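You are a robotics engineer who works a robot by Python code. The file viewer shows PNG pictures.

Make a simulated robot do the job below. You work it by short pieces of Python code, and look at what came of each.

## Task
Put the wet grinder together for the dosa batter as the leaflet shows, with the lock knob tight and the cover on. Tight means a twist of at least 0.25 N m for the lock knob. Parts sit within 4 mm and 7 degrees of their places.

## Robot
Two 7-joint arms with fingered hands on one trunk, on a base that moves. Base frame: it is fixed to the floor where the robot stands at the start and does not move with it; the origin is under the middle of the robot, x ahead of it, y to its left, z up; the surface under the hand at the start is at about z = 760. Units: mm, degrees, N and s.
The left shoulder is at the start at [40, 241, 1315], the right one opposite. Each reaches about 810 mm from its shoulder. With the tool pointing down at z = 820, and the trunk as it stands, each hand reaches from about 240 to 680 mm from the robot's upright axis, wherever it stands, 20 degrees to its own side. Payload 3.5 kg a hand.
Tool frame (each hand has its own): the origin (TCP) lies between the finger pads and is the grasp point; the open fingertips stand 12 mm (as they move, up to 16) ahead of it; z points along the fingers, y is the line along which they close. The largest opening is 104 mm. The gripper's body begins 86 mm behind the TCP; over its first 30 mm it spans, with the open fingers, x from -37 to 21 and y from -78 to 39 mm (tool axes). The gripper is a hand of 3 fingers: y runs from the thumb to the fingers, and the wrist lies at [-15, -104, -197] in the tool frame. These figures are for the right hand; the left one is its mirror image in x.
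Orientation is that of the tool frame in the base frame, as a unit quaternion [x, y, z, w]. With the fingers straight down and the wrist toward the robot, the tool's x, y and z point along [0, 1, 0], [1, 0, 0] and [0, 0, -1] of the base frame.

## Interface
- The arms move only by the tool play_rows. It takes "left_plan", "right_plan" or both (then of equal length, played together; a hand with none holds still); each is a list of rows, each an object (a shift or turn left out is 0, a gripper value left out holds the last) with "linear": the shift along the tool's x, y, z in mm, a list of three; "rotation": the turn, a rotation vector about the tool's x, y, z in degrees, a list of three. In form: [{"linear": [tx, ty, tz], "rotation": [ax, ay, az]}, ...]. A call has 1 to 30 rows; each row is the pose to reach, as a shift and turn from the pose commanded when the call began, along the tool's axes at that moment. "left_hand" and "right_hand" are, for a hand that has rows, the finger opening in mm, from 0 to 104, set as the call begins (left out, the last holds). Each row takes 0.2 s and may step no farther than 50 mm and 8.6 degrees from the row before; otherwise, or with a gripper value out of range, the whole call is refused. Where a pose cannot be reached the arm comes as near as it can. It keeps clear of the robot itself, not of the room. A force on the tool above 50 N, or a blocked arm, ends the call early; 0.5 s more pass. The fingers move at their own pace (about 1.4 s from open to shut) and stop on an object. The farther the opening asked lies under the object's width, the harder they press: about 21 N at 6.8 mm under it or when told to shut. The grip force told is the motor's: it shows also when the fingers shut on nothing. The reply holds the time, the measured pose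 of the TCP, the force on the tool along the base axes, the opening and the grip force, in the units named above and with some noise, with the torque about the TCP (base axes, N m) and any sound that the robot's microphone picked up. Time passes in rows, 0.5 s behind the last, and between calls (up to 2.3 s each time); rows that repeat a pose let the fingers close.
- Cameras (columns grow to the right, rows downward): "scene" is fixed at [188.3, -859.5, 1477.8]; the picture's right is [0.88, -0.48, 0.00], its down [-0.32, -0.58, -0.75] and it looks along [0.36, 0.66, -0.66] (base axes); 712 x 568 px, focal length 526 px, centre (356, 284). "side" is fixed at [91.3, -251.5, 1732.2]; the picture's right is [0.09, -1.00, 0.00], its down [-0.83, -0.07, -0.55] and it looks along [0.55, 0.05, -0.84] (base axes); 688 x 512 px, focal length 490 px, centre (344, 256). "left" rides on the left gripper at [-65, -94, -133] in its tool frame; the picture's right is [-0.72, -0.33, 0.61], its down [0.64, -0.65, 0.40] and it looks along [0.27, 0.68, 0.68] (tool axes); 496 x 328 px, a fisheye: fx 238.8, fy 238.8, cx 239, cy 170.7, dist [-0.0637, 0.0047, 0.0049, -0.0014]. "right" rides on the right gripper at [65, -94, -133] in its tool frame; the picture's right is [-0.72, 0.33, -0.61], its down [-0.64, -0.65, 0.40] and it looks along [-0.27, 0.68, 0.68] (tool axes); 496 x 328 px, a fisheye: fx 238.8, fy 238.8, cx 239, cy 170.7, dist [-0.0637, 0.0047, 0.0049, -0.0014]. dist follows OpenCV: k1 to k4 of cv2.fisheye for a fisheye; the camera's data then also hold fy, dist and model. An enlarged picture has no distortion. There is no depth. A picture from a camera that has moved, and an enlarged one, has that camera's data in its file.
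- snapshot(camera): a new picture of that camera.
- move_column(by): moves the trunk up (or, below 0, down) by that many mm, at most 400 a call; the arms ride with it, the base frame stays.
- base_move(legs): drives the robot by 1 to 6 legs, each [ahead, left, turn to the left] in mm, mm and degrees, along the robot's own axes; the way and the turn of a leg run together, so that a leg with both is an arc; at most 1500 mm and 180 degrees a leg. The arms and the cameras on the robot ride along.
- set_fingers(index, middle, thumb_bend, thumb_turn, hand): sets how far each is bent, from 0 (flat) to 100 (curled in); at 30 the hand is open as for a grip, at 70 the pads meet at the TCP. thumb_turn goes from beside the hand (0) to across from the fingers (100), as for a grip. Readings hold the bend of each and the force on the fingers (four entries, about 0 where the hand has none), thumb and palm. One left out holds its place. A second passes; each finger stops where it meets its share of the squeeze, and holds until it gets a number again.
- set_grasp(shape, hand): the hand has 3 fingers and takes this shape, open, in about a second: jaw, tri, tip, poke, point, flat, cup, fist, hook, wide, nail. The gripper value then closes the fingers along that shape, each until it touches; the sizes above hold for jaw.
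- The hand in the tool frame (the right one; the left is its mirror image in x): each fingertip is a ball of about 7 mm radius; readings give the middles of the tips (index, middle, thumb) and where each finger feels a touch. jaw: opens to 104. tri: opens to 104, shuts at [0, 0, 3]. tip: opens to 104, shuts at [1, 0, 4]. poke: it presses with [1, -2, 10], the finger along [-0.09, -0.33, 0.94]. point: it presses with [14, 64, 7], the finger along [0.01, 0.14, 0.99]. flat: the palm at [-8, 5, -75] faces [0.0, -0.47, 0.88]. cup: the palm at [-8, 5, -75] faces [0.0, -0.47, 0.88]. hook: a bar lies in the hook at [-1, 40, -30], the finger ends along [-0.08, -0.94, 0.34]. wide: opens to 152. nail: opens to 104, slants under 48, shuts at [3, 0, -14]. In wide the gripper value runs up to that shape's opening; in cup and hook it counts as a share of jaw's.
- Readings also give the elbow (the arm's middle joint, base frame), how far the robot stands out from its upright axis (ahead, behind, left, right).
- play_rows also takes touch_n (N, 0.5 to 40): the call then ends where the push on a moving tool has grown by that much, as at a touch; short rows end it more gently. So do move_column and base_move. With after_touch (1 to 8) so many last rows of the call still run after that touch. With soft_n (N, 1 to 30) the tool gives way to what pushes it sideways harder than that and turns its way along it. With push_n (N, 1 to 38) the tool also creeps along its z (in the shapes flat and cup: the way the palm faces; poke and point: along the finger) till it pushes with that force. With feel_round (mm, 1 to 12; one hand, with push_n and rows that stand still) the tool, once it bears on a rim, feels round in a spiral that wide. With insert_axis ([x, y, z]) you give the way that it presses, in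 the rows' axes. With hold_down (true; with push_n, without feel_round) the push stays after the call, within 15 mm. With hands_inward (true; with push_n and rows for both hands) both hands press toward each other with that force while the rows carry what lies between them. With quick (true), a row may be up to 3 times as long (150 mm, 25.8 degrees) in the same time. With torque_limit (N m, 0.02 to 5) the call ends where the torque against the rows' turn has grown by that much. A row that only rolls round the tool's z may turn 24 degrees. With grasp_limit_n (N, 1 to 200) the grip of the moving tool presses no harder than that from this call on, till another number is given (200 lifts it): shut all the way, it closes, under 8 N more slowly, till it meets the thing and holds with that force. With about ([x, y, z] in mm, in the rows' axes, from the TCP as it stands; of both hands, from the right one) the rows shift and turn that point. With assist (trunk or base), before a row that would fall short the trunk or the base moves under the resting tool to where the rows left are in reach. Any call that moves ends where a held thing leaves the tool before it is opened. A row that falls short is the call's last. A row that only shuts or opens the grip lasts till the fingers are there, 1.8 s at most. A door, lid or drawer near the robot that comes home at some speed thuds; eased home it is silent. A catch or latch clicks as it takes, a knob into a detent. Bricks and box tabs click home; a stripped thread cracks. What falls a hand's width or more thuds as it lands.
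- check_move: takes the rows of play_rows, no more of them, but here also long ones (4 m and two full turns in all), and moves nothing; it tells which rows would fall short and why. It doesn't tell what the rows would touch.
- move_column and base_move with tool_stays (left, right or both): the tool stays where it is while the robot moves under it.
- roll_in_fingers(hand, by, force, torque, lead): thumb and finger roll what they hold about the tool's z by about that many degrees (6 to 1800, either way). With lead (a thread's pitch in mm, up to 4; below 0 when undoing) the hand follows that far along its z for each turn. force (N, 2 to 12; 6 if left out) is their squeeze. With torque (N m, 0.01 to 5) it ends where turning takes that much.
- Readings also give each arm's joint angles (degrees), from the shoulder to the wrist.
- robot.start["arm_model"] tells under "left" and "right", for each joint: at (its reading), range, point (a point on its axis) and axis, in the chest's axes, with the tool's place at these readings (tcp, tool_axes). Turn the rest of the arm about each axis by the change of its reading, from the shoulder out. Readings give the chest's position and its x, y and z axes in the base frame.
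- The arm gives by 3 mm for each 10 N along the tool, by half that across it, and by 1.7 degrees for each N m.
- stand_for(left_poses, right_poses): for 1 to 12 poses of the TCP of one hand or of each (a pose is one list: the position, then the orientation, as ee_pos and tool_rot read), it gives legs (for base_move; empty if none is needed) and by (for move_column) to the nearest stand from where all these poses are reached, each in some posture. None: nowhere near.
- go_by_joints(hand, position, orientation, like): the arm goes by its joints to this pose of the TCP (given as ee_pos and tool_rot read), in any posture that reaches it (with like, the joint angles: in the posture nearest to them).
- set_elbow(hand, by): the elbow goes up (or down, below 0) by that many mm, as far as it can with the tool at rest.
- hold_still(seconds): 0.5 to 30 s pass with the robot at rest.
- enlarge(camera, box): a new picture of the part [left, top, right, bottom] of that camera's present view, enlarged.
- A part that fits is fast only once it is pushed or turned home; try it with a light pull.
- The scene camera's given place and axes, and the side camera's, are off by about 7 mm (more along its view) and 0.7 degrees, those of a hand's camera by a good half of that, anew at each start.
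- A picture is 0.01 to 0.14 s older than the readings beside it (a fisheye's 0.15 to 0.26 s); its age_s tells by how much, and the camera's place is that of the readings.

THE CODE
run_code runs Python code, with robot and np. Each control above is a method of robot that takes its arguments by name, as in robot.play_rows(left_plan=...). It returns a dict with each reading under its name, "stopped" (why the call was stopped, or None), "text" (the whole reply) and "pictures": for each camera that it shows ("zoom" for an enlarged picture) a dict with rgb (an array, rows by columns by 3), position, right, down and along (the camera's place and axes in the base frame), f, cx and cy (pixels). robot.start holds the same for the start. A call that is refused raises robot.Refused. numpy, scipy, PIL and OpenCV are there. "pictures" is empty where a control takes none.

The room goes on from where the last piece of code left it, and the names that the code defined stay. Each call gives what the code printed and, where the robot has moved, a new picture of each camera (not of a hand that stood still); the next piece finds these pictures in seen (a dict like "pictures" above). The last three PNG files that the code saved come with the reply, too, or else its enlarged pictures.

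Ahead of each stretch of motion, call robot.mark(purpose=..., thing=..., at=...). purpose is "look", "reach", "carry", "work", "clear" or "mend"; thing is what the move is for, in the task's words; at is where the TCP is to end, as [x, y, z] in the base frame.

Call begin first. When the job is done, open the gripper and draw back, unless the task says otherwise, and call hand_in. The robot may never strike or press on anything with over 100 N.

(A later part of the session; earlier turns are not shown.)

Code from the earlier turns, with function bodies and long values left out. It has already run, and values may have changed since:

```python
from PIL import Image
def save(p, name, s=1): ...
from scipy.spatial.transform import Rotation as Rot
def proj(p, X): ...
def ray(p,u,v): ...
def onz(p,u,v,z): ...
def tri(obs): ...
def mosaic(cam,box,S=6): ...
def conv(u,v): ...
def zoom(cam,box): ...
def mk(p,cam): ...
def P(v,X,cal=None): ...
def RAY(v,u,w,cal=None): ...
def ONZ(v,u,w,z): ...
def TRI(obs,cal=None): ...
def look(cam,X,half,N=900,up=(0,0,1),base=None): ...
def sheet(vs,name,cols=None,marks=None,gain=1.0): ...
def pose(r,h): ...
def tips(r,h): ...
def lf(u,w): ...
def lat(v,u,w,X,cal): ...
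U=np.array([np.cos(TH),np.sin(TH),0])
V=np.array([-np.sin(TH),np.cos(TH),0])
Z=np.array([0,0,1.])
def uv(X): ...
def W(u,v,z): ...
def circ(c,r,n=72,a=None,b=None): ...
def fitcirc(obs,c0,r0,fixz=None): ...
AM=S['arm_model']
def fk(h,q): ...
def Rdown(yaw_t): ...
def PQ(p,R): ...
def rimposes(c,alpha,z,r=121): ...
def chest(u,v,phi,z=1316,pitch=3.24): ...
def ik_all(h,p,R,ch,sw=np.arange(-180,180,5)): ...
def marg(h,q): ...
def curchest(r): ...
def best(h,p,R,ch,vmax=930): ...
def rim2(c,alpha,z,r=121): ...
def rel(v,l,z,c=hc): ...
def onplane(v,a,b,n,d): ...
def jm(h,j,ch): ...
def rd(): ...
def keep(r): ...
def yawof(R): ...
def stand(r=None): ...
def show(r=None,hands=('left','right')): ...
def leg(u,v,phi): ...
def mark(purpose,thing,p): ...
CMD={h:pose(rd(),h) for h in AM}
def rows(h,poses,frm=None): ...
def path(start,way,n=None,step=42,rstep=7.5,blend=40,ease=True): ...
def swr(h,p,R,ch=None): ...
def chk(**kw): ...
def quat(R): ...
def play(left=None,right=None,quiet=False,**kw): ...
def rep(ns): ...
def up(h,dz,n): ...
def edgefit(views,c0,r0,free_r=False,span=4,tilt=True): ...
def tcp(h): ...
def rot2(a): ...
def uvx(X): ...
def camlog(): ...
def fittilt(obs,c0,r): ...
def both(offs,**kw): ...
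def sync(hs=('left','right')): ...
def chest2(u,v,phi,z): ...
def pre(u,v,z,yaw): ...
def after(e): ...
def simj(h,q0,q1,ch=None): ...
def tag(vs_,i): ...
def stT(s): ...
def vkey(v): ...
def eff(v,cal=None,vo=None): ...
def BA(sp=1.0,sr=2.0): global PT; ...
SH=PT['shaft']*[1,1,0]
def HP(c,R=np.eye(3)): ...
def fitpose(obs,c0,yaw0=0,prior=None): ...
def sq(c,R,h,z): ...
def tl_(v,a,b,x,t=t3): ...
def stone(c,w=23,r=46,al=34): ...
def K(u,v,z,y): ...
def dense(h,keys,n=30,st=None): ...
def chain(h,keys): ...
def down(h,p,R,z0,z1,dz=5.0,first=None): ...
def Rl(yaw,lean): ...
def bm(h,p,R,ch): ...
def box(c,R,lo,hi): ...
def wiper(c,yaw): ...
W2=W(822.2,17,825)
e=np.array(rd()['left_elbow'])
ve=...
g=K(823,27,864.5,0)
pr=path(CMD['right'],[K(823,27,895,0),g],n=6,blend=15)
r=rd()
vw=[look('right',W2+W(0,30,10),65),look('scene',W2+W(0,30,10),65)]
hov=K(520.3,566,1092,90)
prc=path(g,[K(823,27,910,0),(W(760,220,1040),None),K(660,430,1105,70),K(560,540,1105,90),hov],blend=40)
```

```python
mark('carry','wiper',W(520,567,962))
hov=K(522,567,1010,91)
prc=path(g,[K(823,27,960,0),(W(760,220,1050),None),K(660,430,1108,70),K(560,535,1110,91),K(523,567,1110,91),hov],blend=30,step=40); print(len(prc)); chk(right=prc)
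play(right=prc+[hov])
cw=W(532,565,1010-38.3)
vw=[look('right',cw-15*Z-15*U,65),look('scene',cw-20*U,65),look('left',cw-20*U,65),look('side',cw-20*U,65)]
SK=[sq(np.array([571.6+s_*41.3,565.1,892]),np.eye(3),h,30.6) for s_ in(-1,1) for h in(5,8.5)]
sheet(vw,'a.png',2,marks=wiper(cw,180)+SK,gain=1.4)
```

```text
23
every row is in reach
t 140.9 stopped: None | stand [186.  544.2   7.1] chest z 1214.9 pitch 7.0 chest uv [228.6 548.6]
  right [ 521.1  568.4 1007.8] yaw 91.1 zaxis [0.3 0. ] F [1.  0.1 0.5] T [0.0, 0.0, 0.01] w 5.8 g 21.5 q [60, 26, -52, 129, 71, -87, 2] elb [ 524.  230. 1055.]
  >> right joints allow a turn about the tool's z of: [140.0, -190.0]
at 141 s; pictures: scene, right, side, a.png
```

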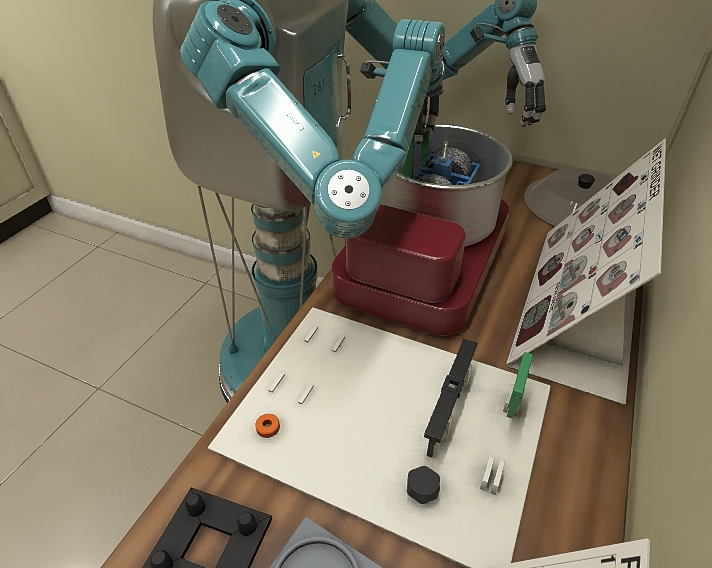

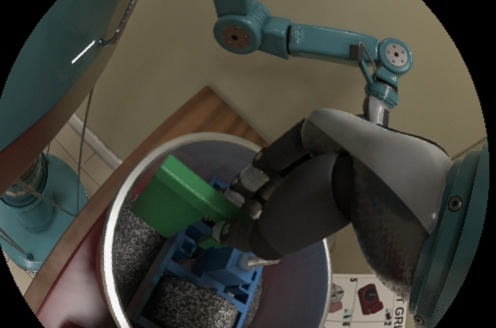

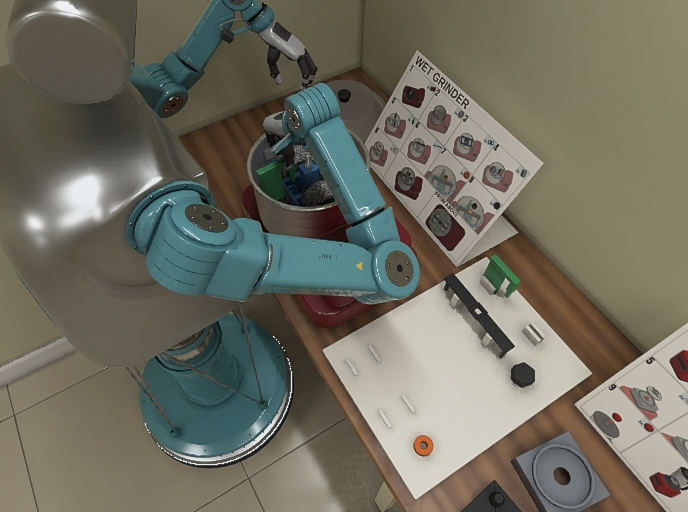

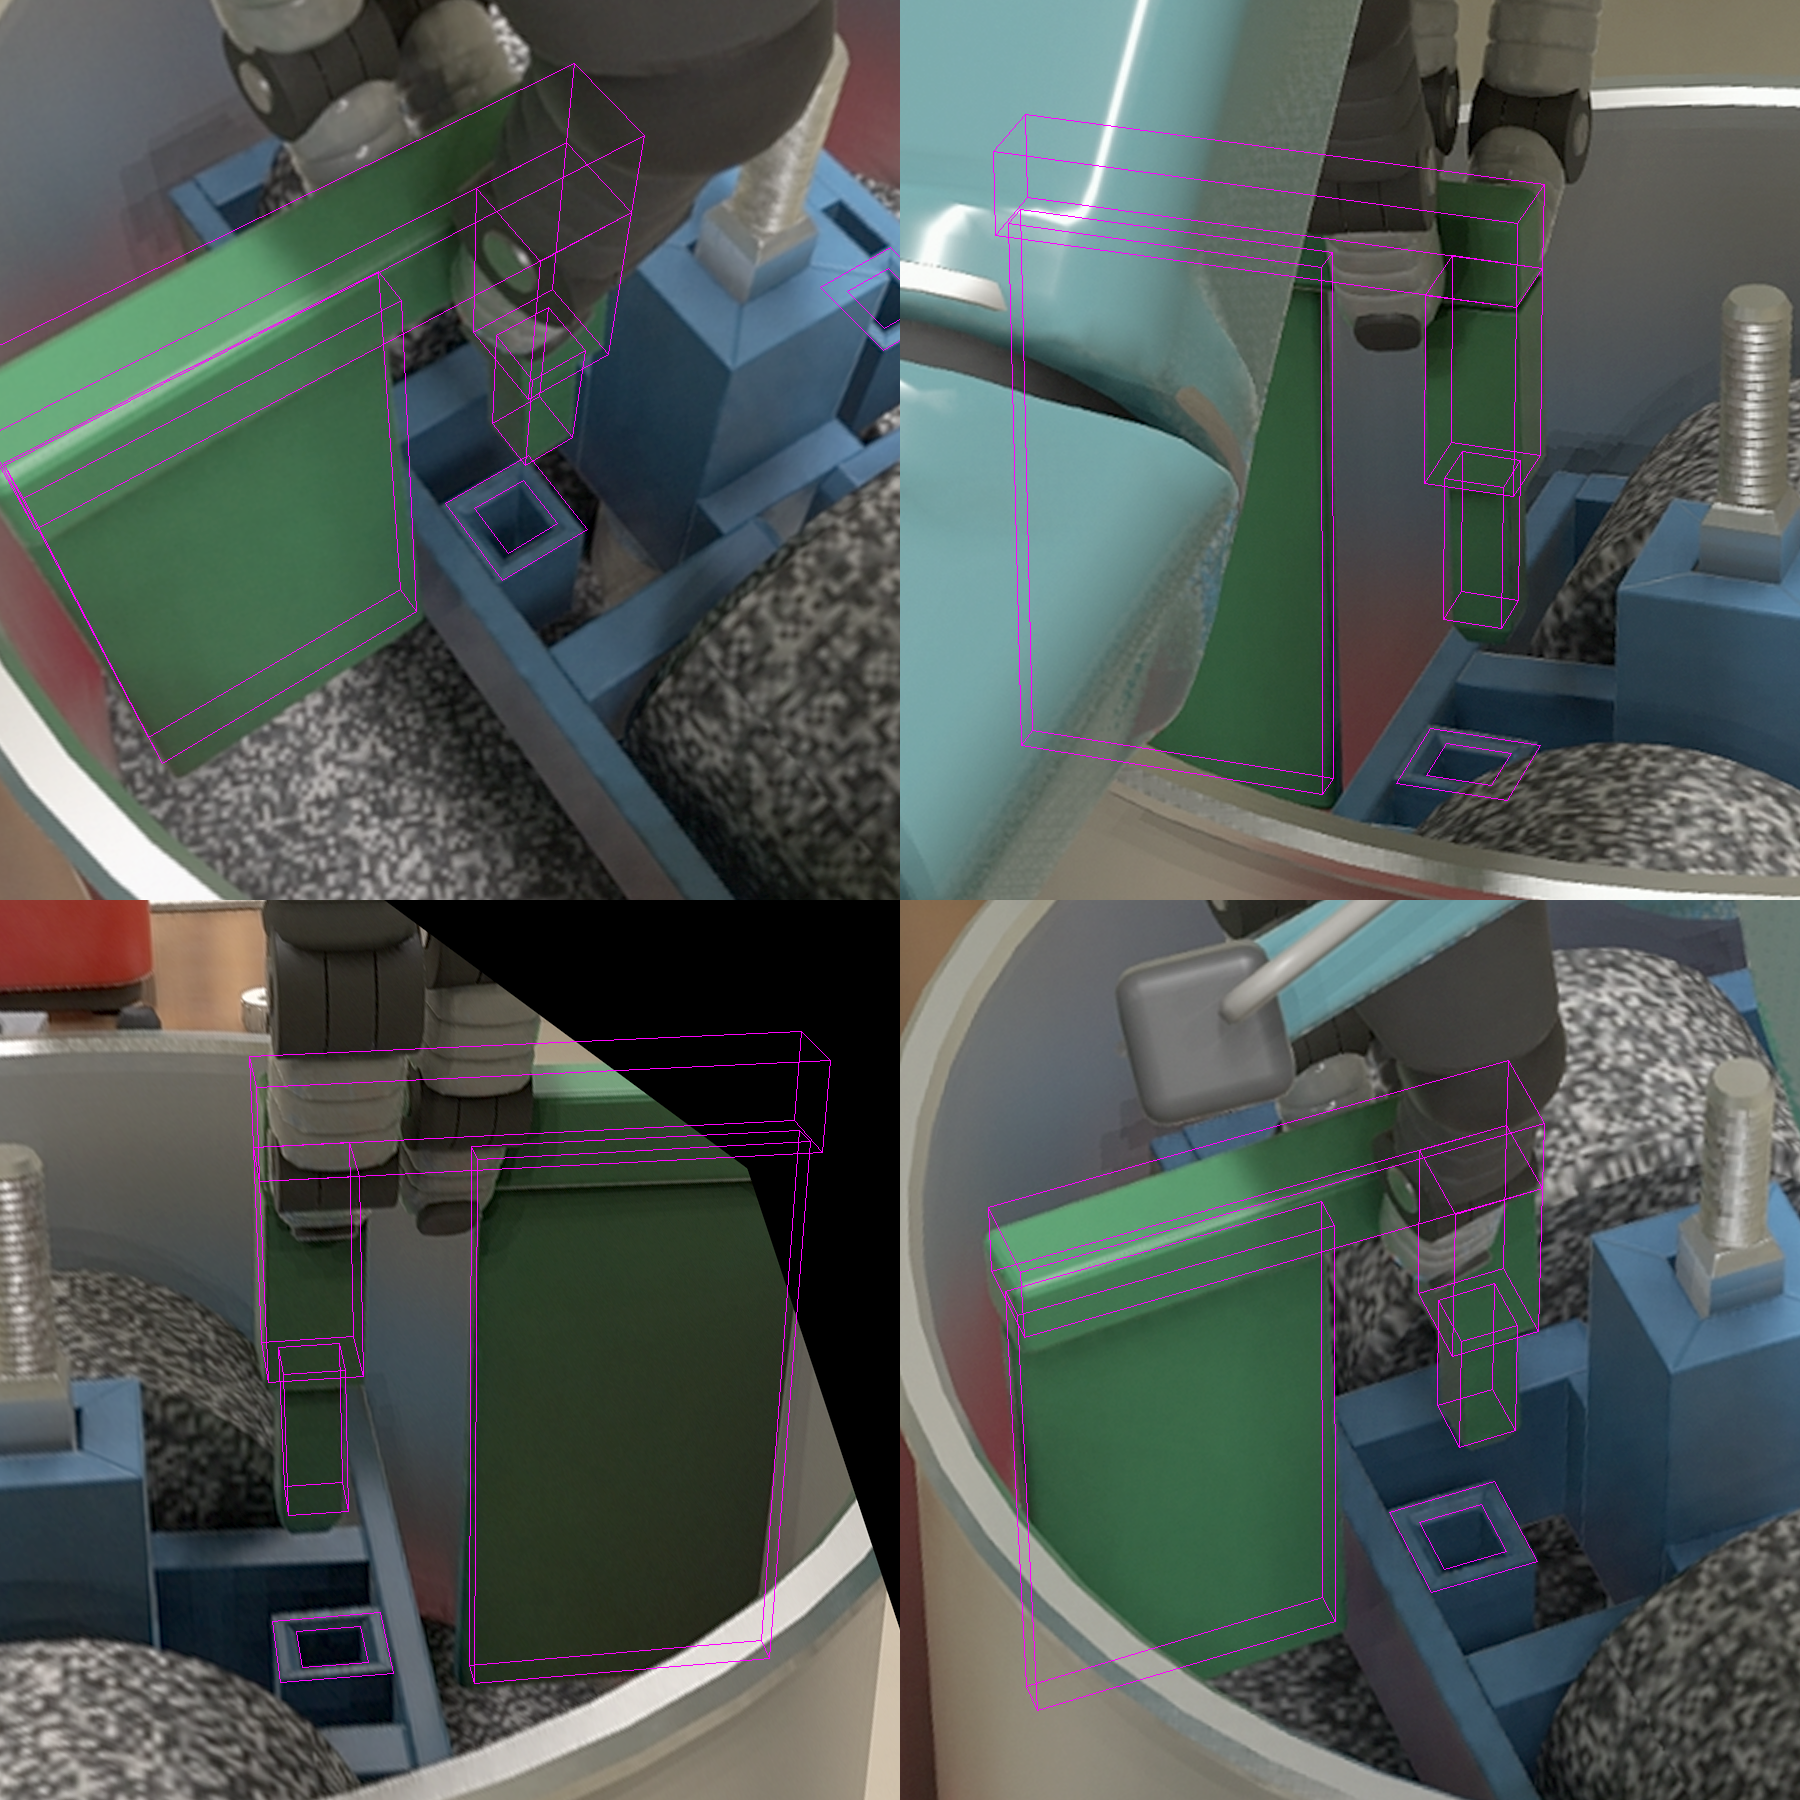

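```python
R=Rot.from_rotvec(V*1.5,degrees=True).as_matrix()@Rdown(90.7); p=W(520.9,566.0,0)
r=play(right=down('right',p,R,1010,959,4.3),touch_n=3.5); print({k:r[k] for k in r if 'right_finger' in k})
CMD['right']=(p+tcp('right')[2]*Z,R)
cw=W(530.3,565.1,922.6)
vw=[look('right',cw+10*Z-10*U,50),look('scene',cw+20*Z-10*U,50),look('left',cw+20*Z-10*U,50),look('side',cw+10*Z-10*U,50)]
sheet(vw,'a.png',2,marks=wiper(cw,180),gain=1.5)
```

```text
t 144.1 stopped: stopped in row 12 (right hand): the force on the tool changed by as much as was asked; the commanded pose now lies on the row's line, as far along as the tool got | stand [186.1 544.2   7.1] chest z 1214.9 pitch 6.9 chest uv [228.5 548.6]
  right [521.4 566.6 959.9] yaw 90.5 zaxis [-1.6 -0.2] F [-0.7  0.4  1.4] T [0.05, 0.01, 0.01] w 5.9 g 21.0 q [53, 29, -55, 127, 67, -82, -3] elb [ 506.  214. 1033.]
  >> right joints allow a turn about the tool's z of: [70.0, -190.0] | stopped in row 12 (right hand): the force on the tool changed by as much as was asked; the commanded pose now lies on the row's line, as far along as the tool got
{'right_finger forces': [13.1, 7.2, 0.1, 0.0, 20.1, 0.0], 'right_fingertips': [[5.4, 8.7, 3.5], [-9.9, 8.9, 3.7], [-0.1, -14.1, 2.8]]}
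at 144 s; pictures: scene, right, side, a.png
```

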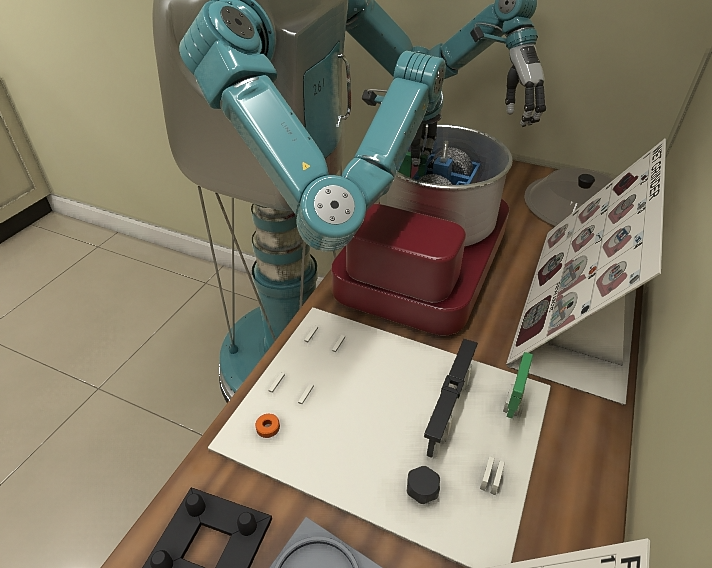

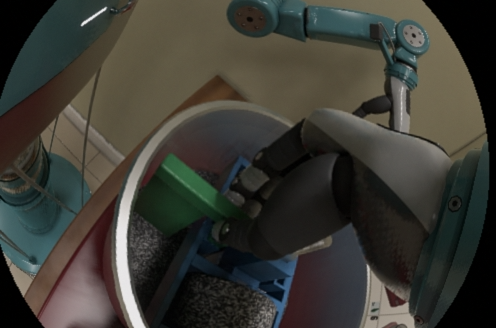

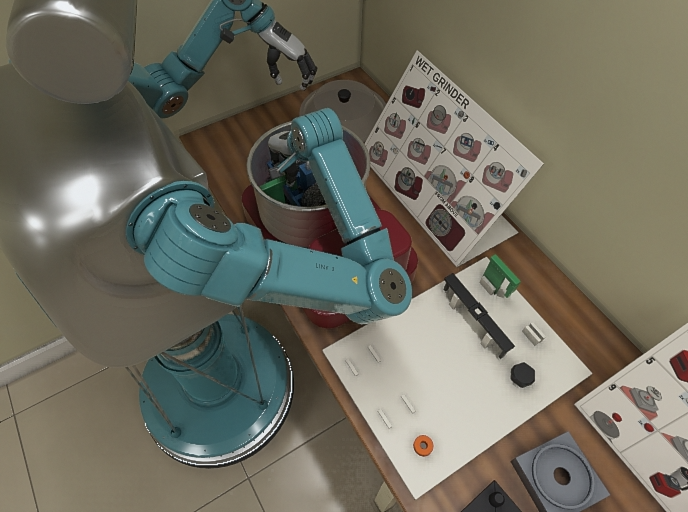

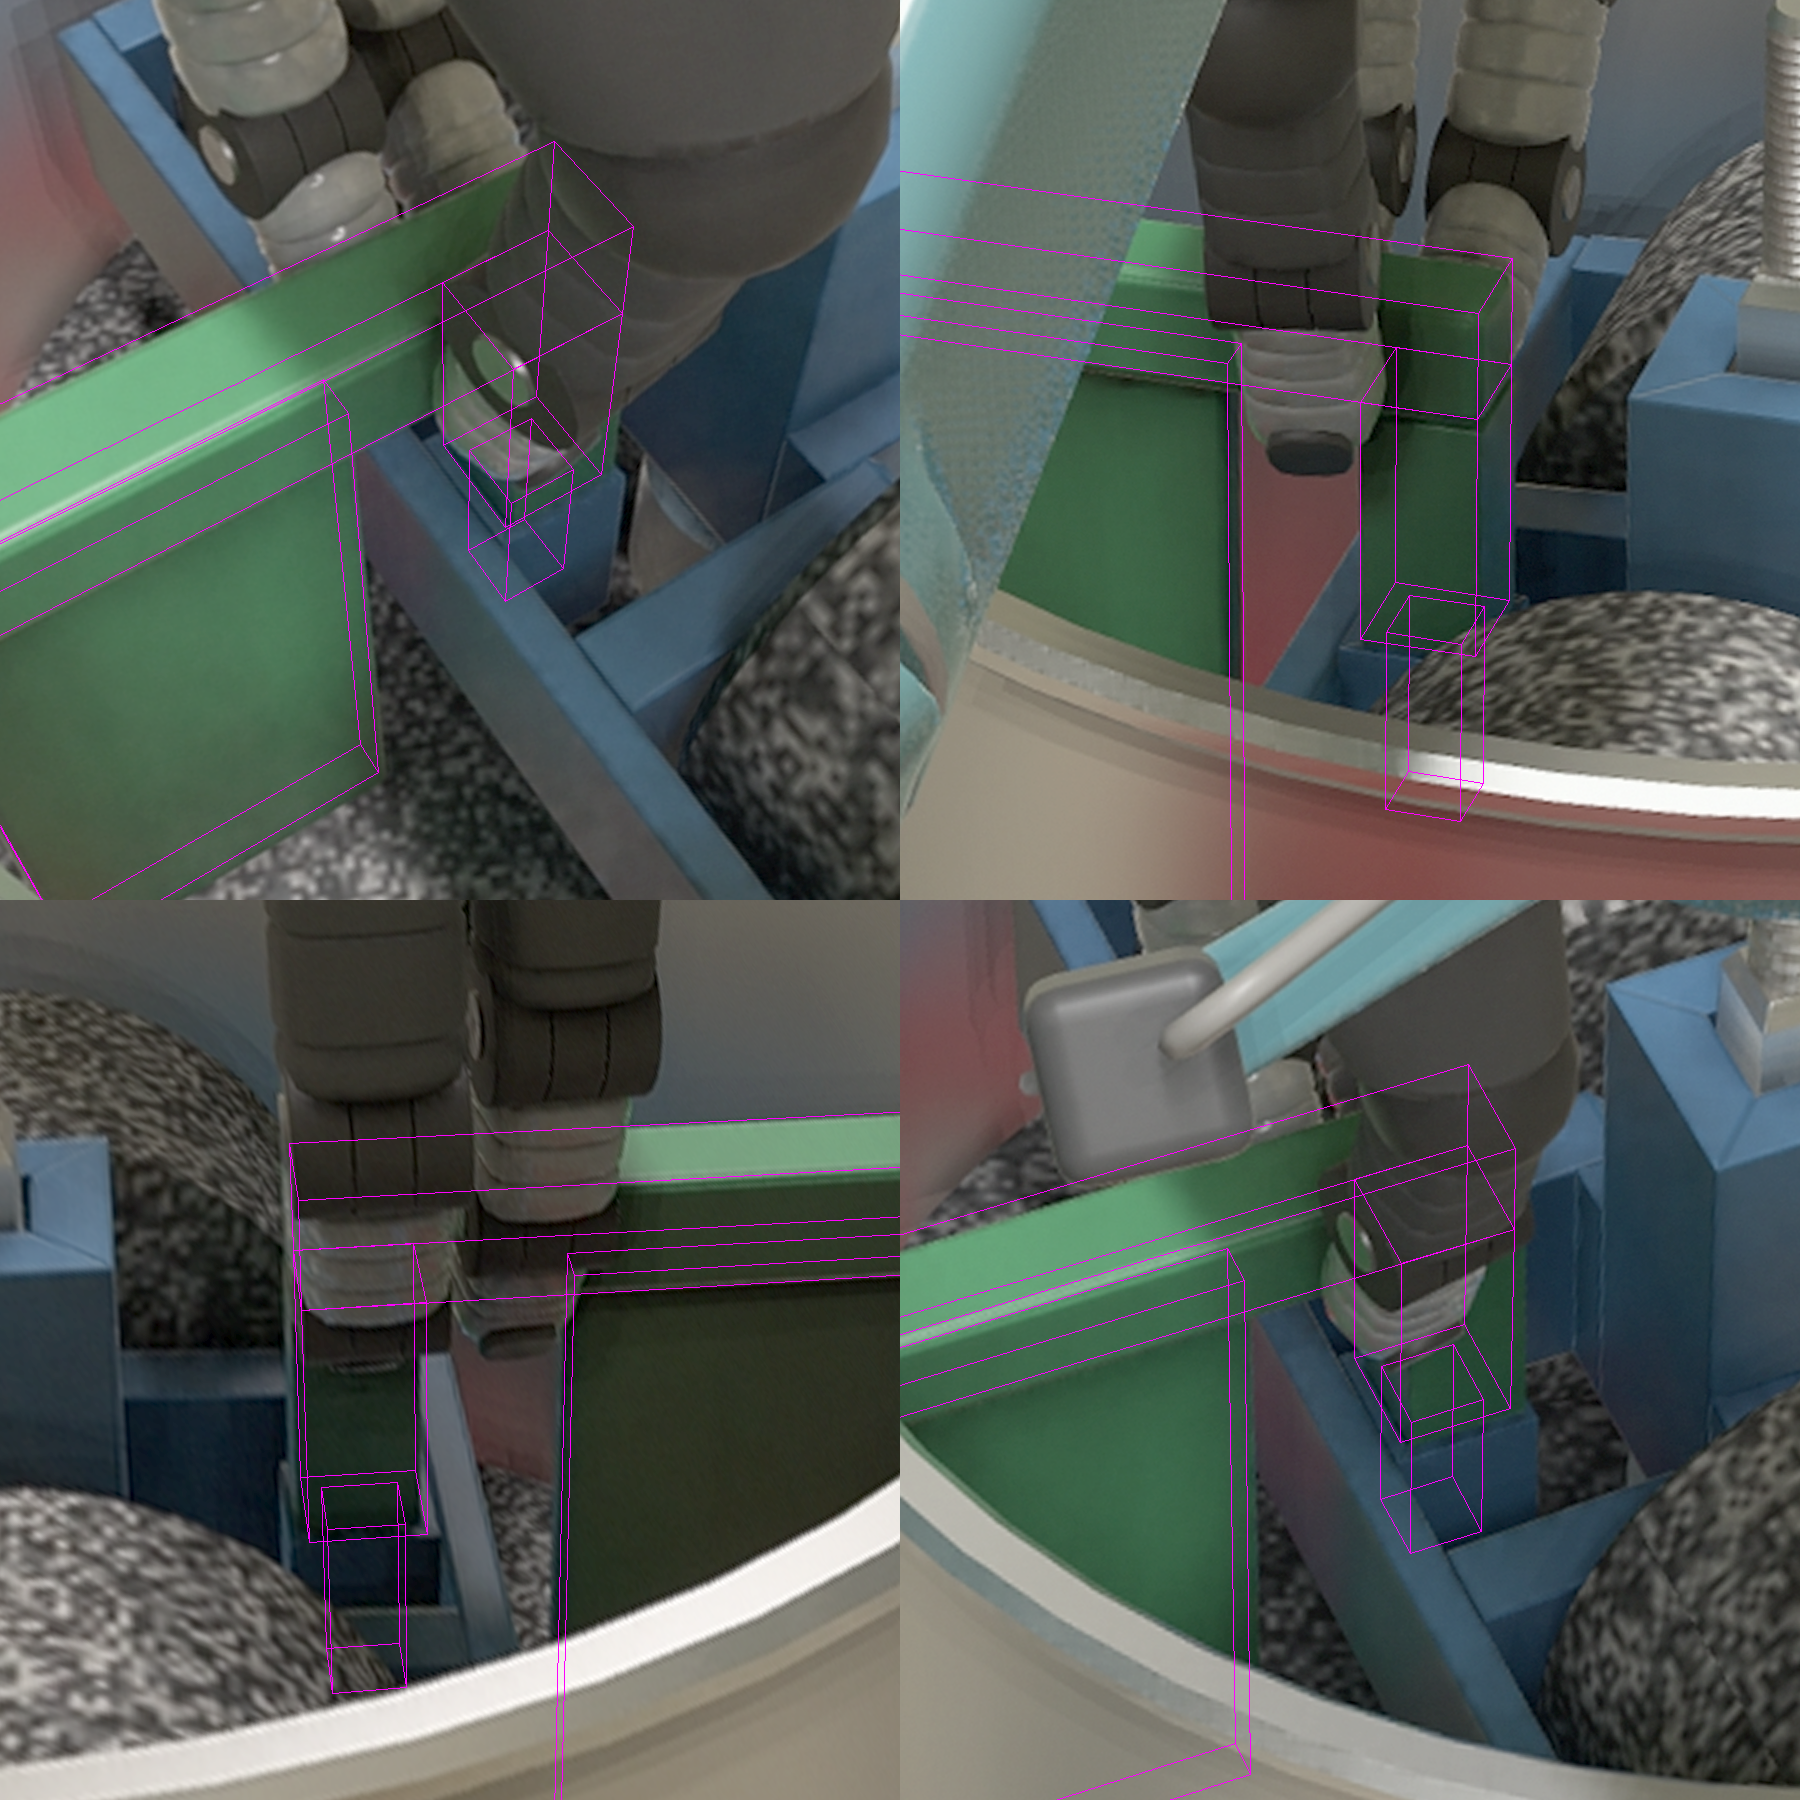

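```python
def chest2(u,v,phi,z):
    pt=np.interp(z,[1150,1216,1321,1430,1552],[9.8,6.9,3.1,1.0,0.2]); off=np.interp(z,[1150,1216,1321,1430,1552],[60,43,20,6,4])
    R=Rot.from_euler('ZY',[phi-53.3,pt],degrees=True).as_matrix()
    return W(u,v,z)+off*np.array([*R[:2,0]/np.linalg.norm(R[:2,0]),0]),R
def mg(h,p,R,ch):
    o=ik_all(h,p,R,ch,np.arange(0,130,10))
    if len(o): o=o[(o[:,2]<85)&(o[:,6]<0)]
    if not len(o): return -1
    q=o[:,1:8].copy(); m=np.minimum(marg(h,q),q[:,3]-25); return int(m.max())
def job(h,ps,Rs,ch): return min(mg(h,W(*p),R,ch) for p,R in zip(ps,Rs))
res_=[]
for ru in (185,205):
  for rv in (300,340,380,420):
    for ph in (-20,-12,-5,3):
      ch=chest2(ru,rv,ph,1216)
      fw=[job('left',[(823,163,864),(619,565,1105),(619,565,961)],[Rl(0,ln),Rl(-90,ln),Rl(-90,ln)],ch) for ln in (0,-15,-30)]
      if max(fw)<5: continue
      cv=[max(mg('left',W(842,860,825),Rdown(y),ch) for y in(0,20)),max(job('left',[(572,565,1110),(572,565,1045)],[Rdown(y)]*2,ch) for y in(-60,-90,-120))]
      br=[job('right',[(732,154,829),(572,565,1060),(572,565,970)],[Rl(0,ln)]*3,ch) for ln in(0,15)]
      kn=[mg('right',W(739,10,786),Rdown(0),ch),mg('right',W(492,5,779),Rdown(0),ch)]+[mg('right',W(572,565,1010),Rdown(y),ch) for y in(-30,0,60,120,150)]
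      print((ru,rv,ph),'farw',fw,'cover',cv,'bar',br,'knob',kn)
```

```text
(185, 300, -20) farw [21, 11, 9] cover [15, 16] bar [-1, -1] knob [36, 22, -1, -1, -1, -1, -1]
(185, 300, -12) farw [14, 24, 18] cover [3, 20] bar [-1, -1] knob [48, 16, -1, -1, -1, -1, -1]
(185, 300, -5) farw [-1, 12, 16] cover [-1, 25] bar [-1, -1] knob [58, 13, -1, -1, -1, -1, -1]
(185, 340, -20) farw [19, 15, 19] cover [29, 12] bar [-1, -1] knob [33, 24, -1, -1, -1, -1, -1]
(185, 340, -12) farw [-1, 17, 20] cover [21, 25] bar [-1, -1] knob [46, 19, -1, -1, -1, -1, -1]
(185, 340, -5) farw [-1, -1, 8] cover [8, 25] bar [-1, -1] knob [55, 15, -1, -1, 5, -1, -1]
(185, 380, -20) farw [-1, 22, 23] cover [39, 18] bar [-1, -1] knob [28, 28, -1, -1, -1, -1, -1]
(185, 380, -12) farw [-1, -1, 14] cover [32, 25] bar [-1, -1] knob [42, 22, -1, -1, 5, -1, -1]
(185, 420, -20) farw [-1, -3, 20] cover [47, 17] bar [-1, -1] knob [21, 32, -1, -1, 3, -1, -1]
(205, 300, -20) farw [21, 19, 10] cover [25, 12] bar [-1, -1] knob [43, 19, -1, -1, -1, -1, -1]
(205, 300, -12) farw [19, 25, 20] cover [17, 16] bar [-1, -1] knob [55, 14, -1, -1, -1, -1, -1]
(205, 300, -5) farw [0, 17, 18] cover [3, 23] bar [-1, -1] knob [55, 10, -1, -1, -1, -1, -1]
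(205, 300, 3) farw [-1, -1, 10] cover [-1, 27] bar [-1, -1] knob [47, 7, -1, -1, 6, 0, -1]
(205, 340, -20) farw [18, 16, 15] cover [37, 16] bar [-1, -1] knob [41, 21, -1, -1, -1, -1, -1]
(205, 340, -12) farw [3, 21, 20] cover [30, 22] bar [-1, -1] knob [53, 16, -1, -1, -1, -1, -1]
(205, 340, -5) farw [-1, 4, 17] cover [21, 25] bar [-1, -1] knob [57, 13, -1, -1, 5, -1, -1]
(205, 380, -20) farw [8, 26, 25] cover [46, 14] bar [-1, -1] knob [37, 25, -1, -1, -1, -1, -1]
(205, 380, -12) farw [-1, 7, 21] cover [39, 20] bar [-1, -1] knob [49, 20, -1, -1, 5, -1, -1]
(205, 420, -20) farw [-1, 12, 26] cover [53, 12] bar [-1, -1] knob [31, 29, -1, -1, 4, -1, -1]
at 144 s; pictures: none, as the robot has not moved
```

```python
ST4=(190,230,-22); ST5=(200,455,0)
ch=chest2(*ST4,1316); print('far',[mg('left',W(*p),Rdown(y),ch) for p,y in [((823,163,864),0),((760,300,1050),-20),((619,565,1105),-90),((619,565,961),-90)]])
ch=chest2(*ST5,1316); print('right',[mg('right',W(*p),Rdown(y),ch) for p,y in [((732,154,829),0),((572,565,1060),0),((572,565,970),0),((492,5,779),0),((739,10,786),0),((739,10,786),-30)]],[mg('right',W(572,565,1010),Rdown(y),ch) for y in(-60,-30,0,60,120,150,180)])
ch=chest2(*ST5,1216); print('cover',[mg('left',W(*p),Rdown(y),ch) for p,y in [((842,860,825),10),((572,565,1110),-40),((572,565,1045),-40)]])
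def pre2(ST,u,v,z,yaw):
    s=stand(); q=s[:2]+rot2(s[2]-ST[2])@(np.array([u,v])-ST[:2]); return W(q[0],q[1],z),Rdown(yaw+s[2]-ST[2])
tL=pre2(ST4,805,175,1000,0); tR=pre2(ST5,715,160,1020,0); print(uv(tL[0]),uv(tR[0]))
sync(['left']); p,R=CMD['right']
pr=path(CMD['right'],[(p*[1,1,0]+1055*Z,R),K(640,470,1050,60),tR],blend=35)
pl_=path(CMD['left'],[tL],n=len(pr)); print(len(pr)); chk(left=pl_,right=pr)
```

```text
far [30, 30, 19, 33]
right [52, 15, 16, 48, 18, 27] [-1, 5, 15, 33, 26, 14, -1]
cover [32, 5, 2]
[ 750.2  795.2 1000. ] [ 733.6  315.1 1020. ]
15
every row is in reach
at 144 s; pictures: scene, side
```

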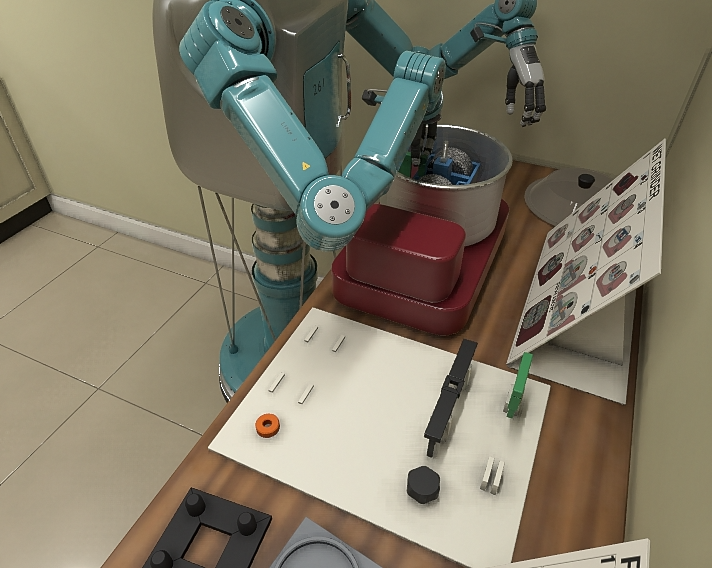

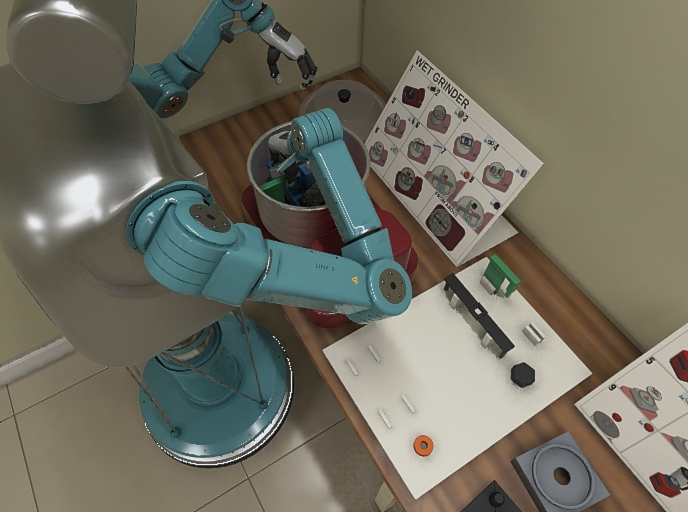

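```python
mark('clear','wiper',tR[0])
play(right=[CMD['right']],right_hand=26,quiet=True)
play(left=pl_,right=pr,left_hand=34)
mark('reach','wiper',W(823,163,864.5))
show(keep(robot.move_column(by=100)))
s=stand()
for h in AM:
    e=uvx(rd()[h+'_elbow']); print(h,'elbow at stand 4',np.array(ST4[:2])+rot2(ST4[2]-s[2])@(e[:2]-s[:2]),e[2])
vh=[look('side',SH+930*Z,115),look('scene',SH+950*Z,115)]
sheet(vh,'a.png',marks=wiper(W(530.3,565.1,922.6),180),gain=1.4)
```

```text
t 148.8 stopped: None | stand [186.  544.2   7.1] chest z 1215.1 pitch 6.9 chest uv [228.5 548.6]
  left [ 752.2  796.8 1002.9] yaw 29.3 zaxis [0.  0.1] F [ 0.3 -0.4 -0.7] T [0.01, 0.01, 0.02] w 33.7 g 0.1 q [57, 12, -30, 94, 6, -108, 46] elb [ 453.  871. 1038.]
  right [ 734.7  313.7 1018.4] yaw 7.1 zaxis [ 0.3 -0.1] F [ 0.5  0.1 -0.1] T [0.01, -0.02, 0.01] w 24.8 g 0.1 q [54, 54, -34, 116, 49, -89, 41] elb [ 462.   97. 1101.]
  >> left joints allow a turn about the tool's z of: [130.0, -20.0] | right joints allow a turn about the tool's z of: [140.0, -190.0]
t 150.5 stopped: None | stand [186.1 544.2   7.1] chest z 1313.6 pitch 3.3 chest uv [207.3 546. ]
  left [ 751.1  797.2 1100.9] yaw 29.3 zaxis [0.4 0.1] F [-0.2  0.   0.1] T [-0.01, 0.02, 0.0] w 33.7 g 0.1 q [51, 3, -20, 88, -5, -104, 35] elb [ 435.  823. 1129.]
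  right [ 734.5  315.7 1119.1] yaw 7.2 zaxis [ 0.2 -0.2] F [0.  0.7 0.2] T [-0.03, 0.03, -0.02] w 24.8 g 0.0 q [49, 47, -29, 111, 44, -92, 34] elb [ 451.  122. 1177.]
left elbow at stand 4 [542.9 353. ] 1129.4
right elbow at stand 4 [ 216.6 -267.4] 1176.7
at 151 s; pictures: scene, right, left, side, a.png
```

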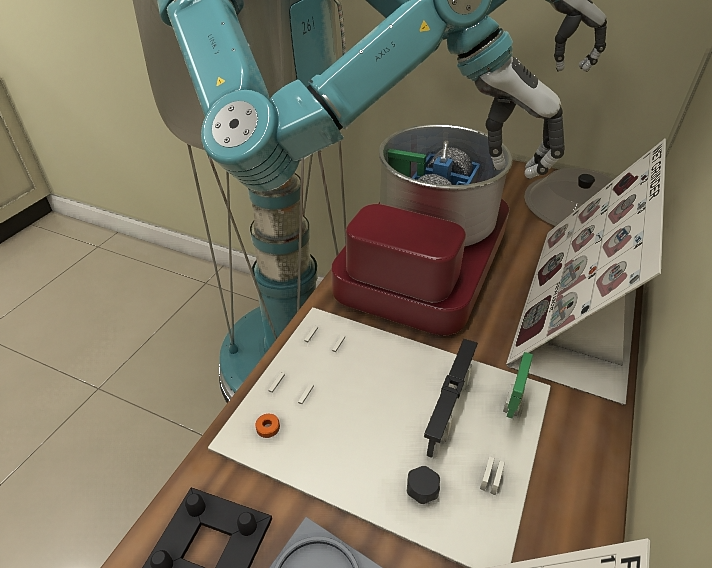

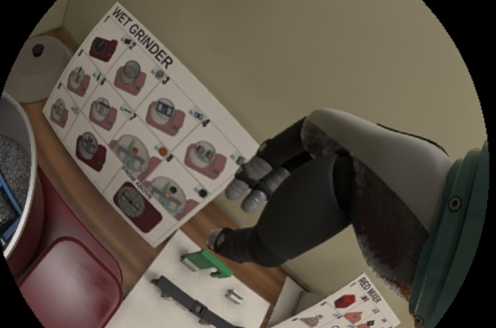

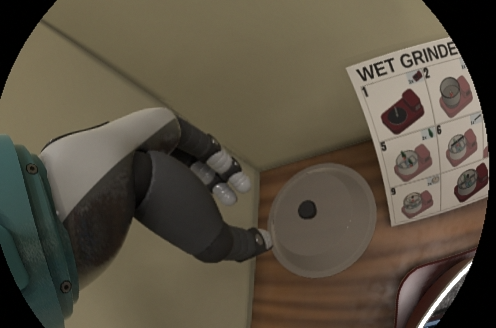

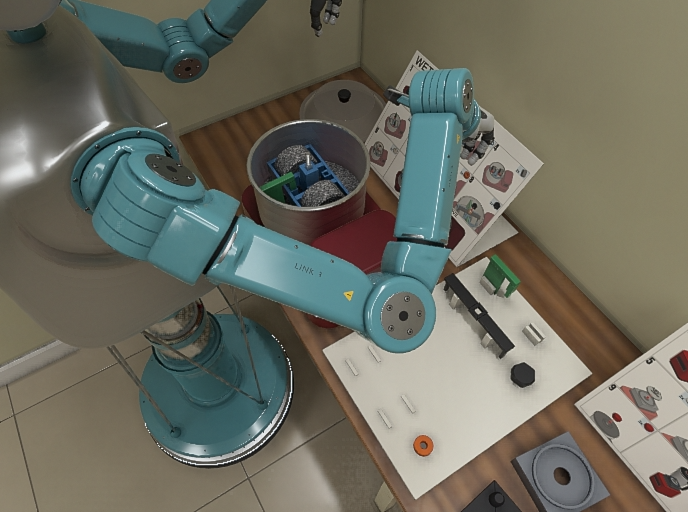

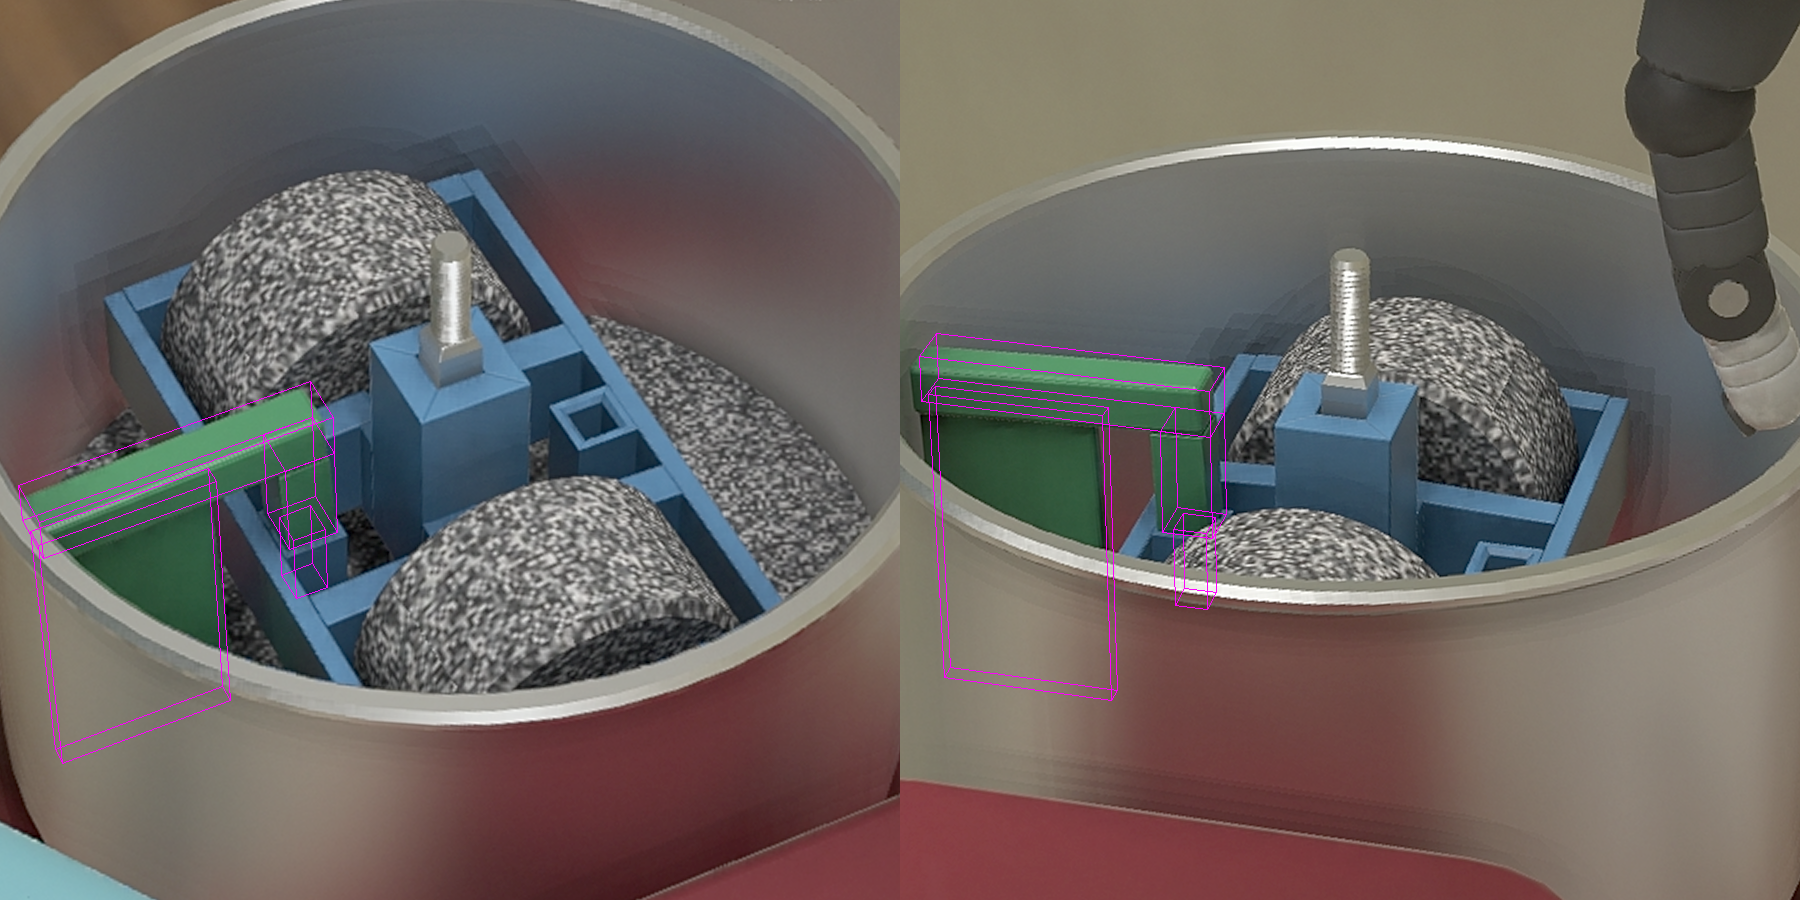

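```python
a=robot.snapshot(camera='scene')['pictures']['scene']; b=robot.snapshot(camera='side')['pictures']['side']
im=Image.new('RGB',(1400,568)); im.paste(Image.fromarray(a['rgb']),(0,0)); im.paste(Image.fromarray(b['rgb']),(712,0)); im.save('ov.png')
show(); print(leg(*ST4)); print([l for l in rd()['text'].split('\n') if 'stands' in l])
```

```text
t 150.5 stopped: None | stand [186.1 544.2   7.1] chest z 1313.6 pitch 3.3 chest uv [207.3 546. ]
  left [ 751.1  797.2 1100.9] yaw 29.3 zaxis [0.4 0.1] F [-0.2  0.   0.1] T [-0.01, 0.02, 0.0] w 33.7 g 0.1 q [51, 3, -20, 88, -5, -104, 35] elb [ 435.  823. 1129.]
  right [ 734.5  315.7 1119.1] yaw 7.2 zaxis [ 0.2 -0.2] F [0.  0.7 0.2] T [-0.03, 0.03, -0.02] w 24.8 g 0.0 q [49, 47, -29, 111, 44, -92, 34] elb [ 451.  122. 1177.]
[45.09638191894923, -314.36280109728267, -29.099999999999998]
['stands out: [649.0, 240.0, 308.0, 528.0]']
at 151 s; pictures: ov.png
```

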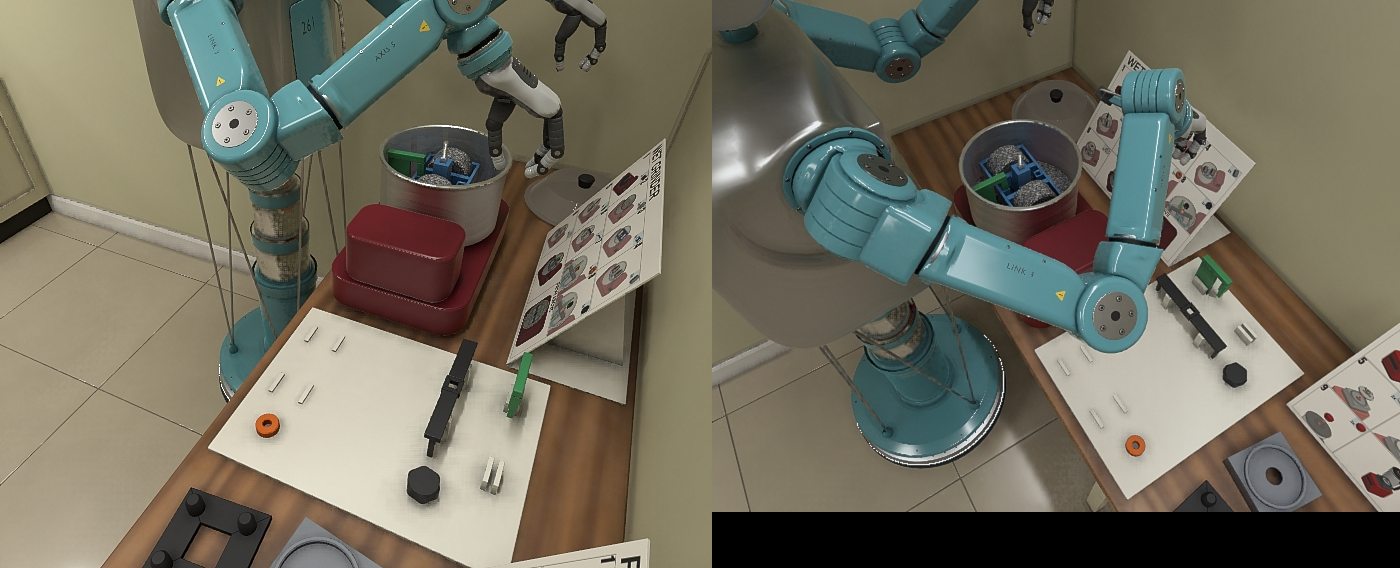

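```python
mark('reach','wiper',W(823,163,864.5))
show(keep(robot.base_move(legs=[leg(*ST4)])))
sync()
print({h:(uv(CMD[h][0]),round(yawof(CMD[h][1]),1)) for h in CMD})
```

```text
t 153.2 stopped: None | stand [189.7 224.7 -21.8] chest z 1313.9 pitch 3.3 chest uv [209.1 219.5]
  left [ 806.6  173.4 1101.2] yaw 0.1 zaxis [ 0.3 -0.1] F [ 0.1  0.5 -0.3] T [-0.02, 0.01, 0.04] w 33.7 g 0.1 q [52, 3, -20, 88, -5, -104, 35] elb [ 546.  351. 1130.]
  right [ 557.7 -239.8 1119.5] yaw -21.9 zaxis [ 0.2 -0.4] F [-1.1 -0.3  0.2] T [-0.02, 0.04, -0.01] w 24.8 g 0.0 q [49, 47, -29, 111, 44, -92, 34] elb [ 219. -274. 1177.]
{'left': (array([ 804.1,  171.5, 1101.4]), 0.2), 'right': (array([ 557.1, -240.3, 1121.7]), -21.8)}
at 153 s; pictures: scene, right, left, side
```

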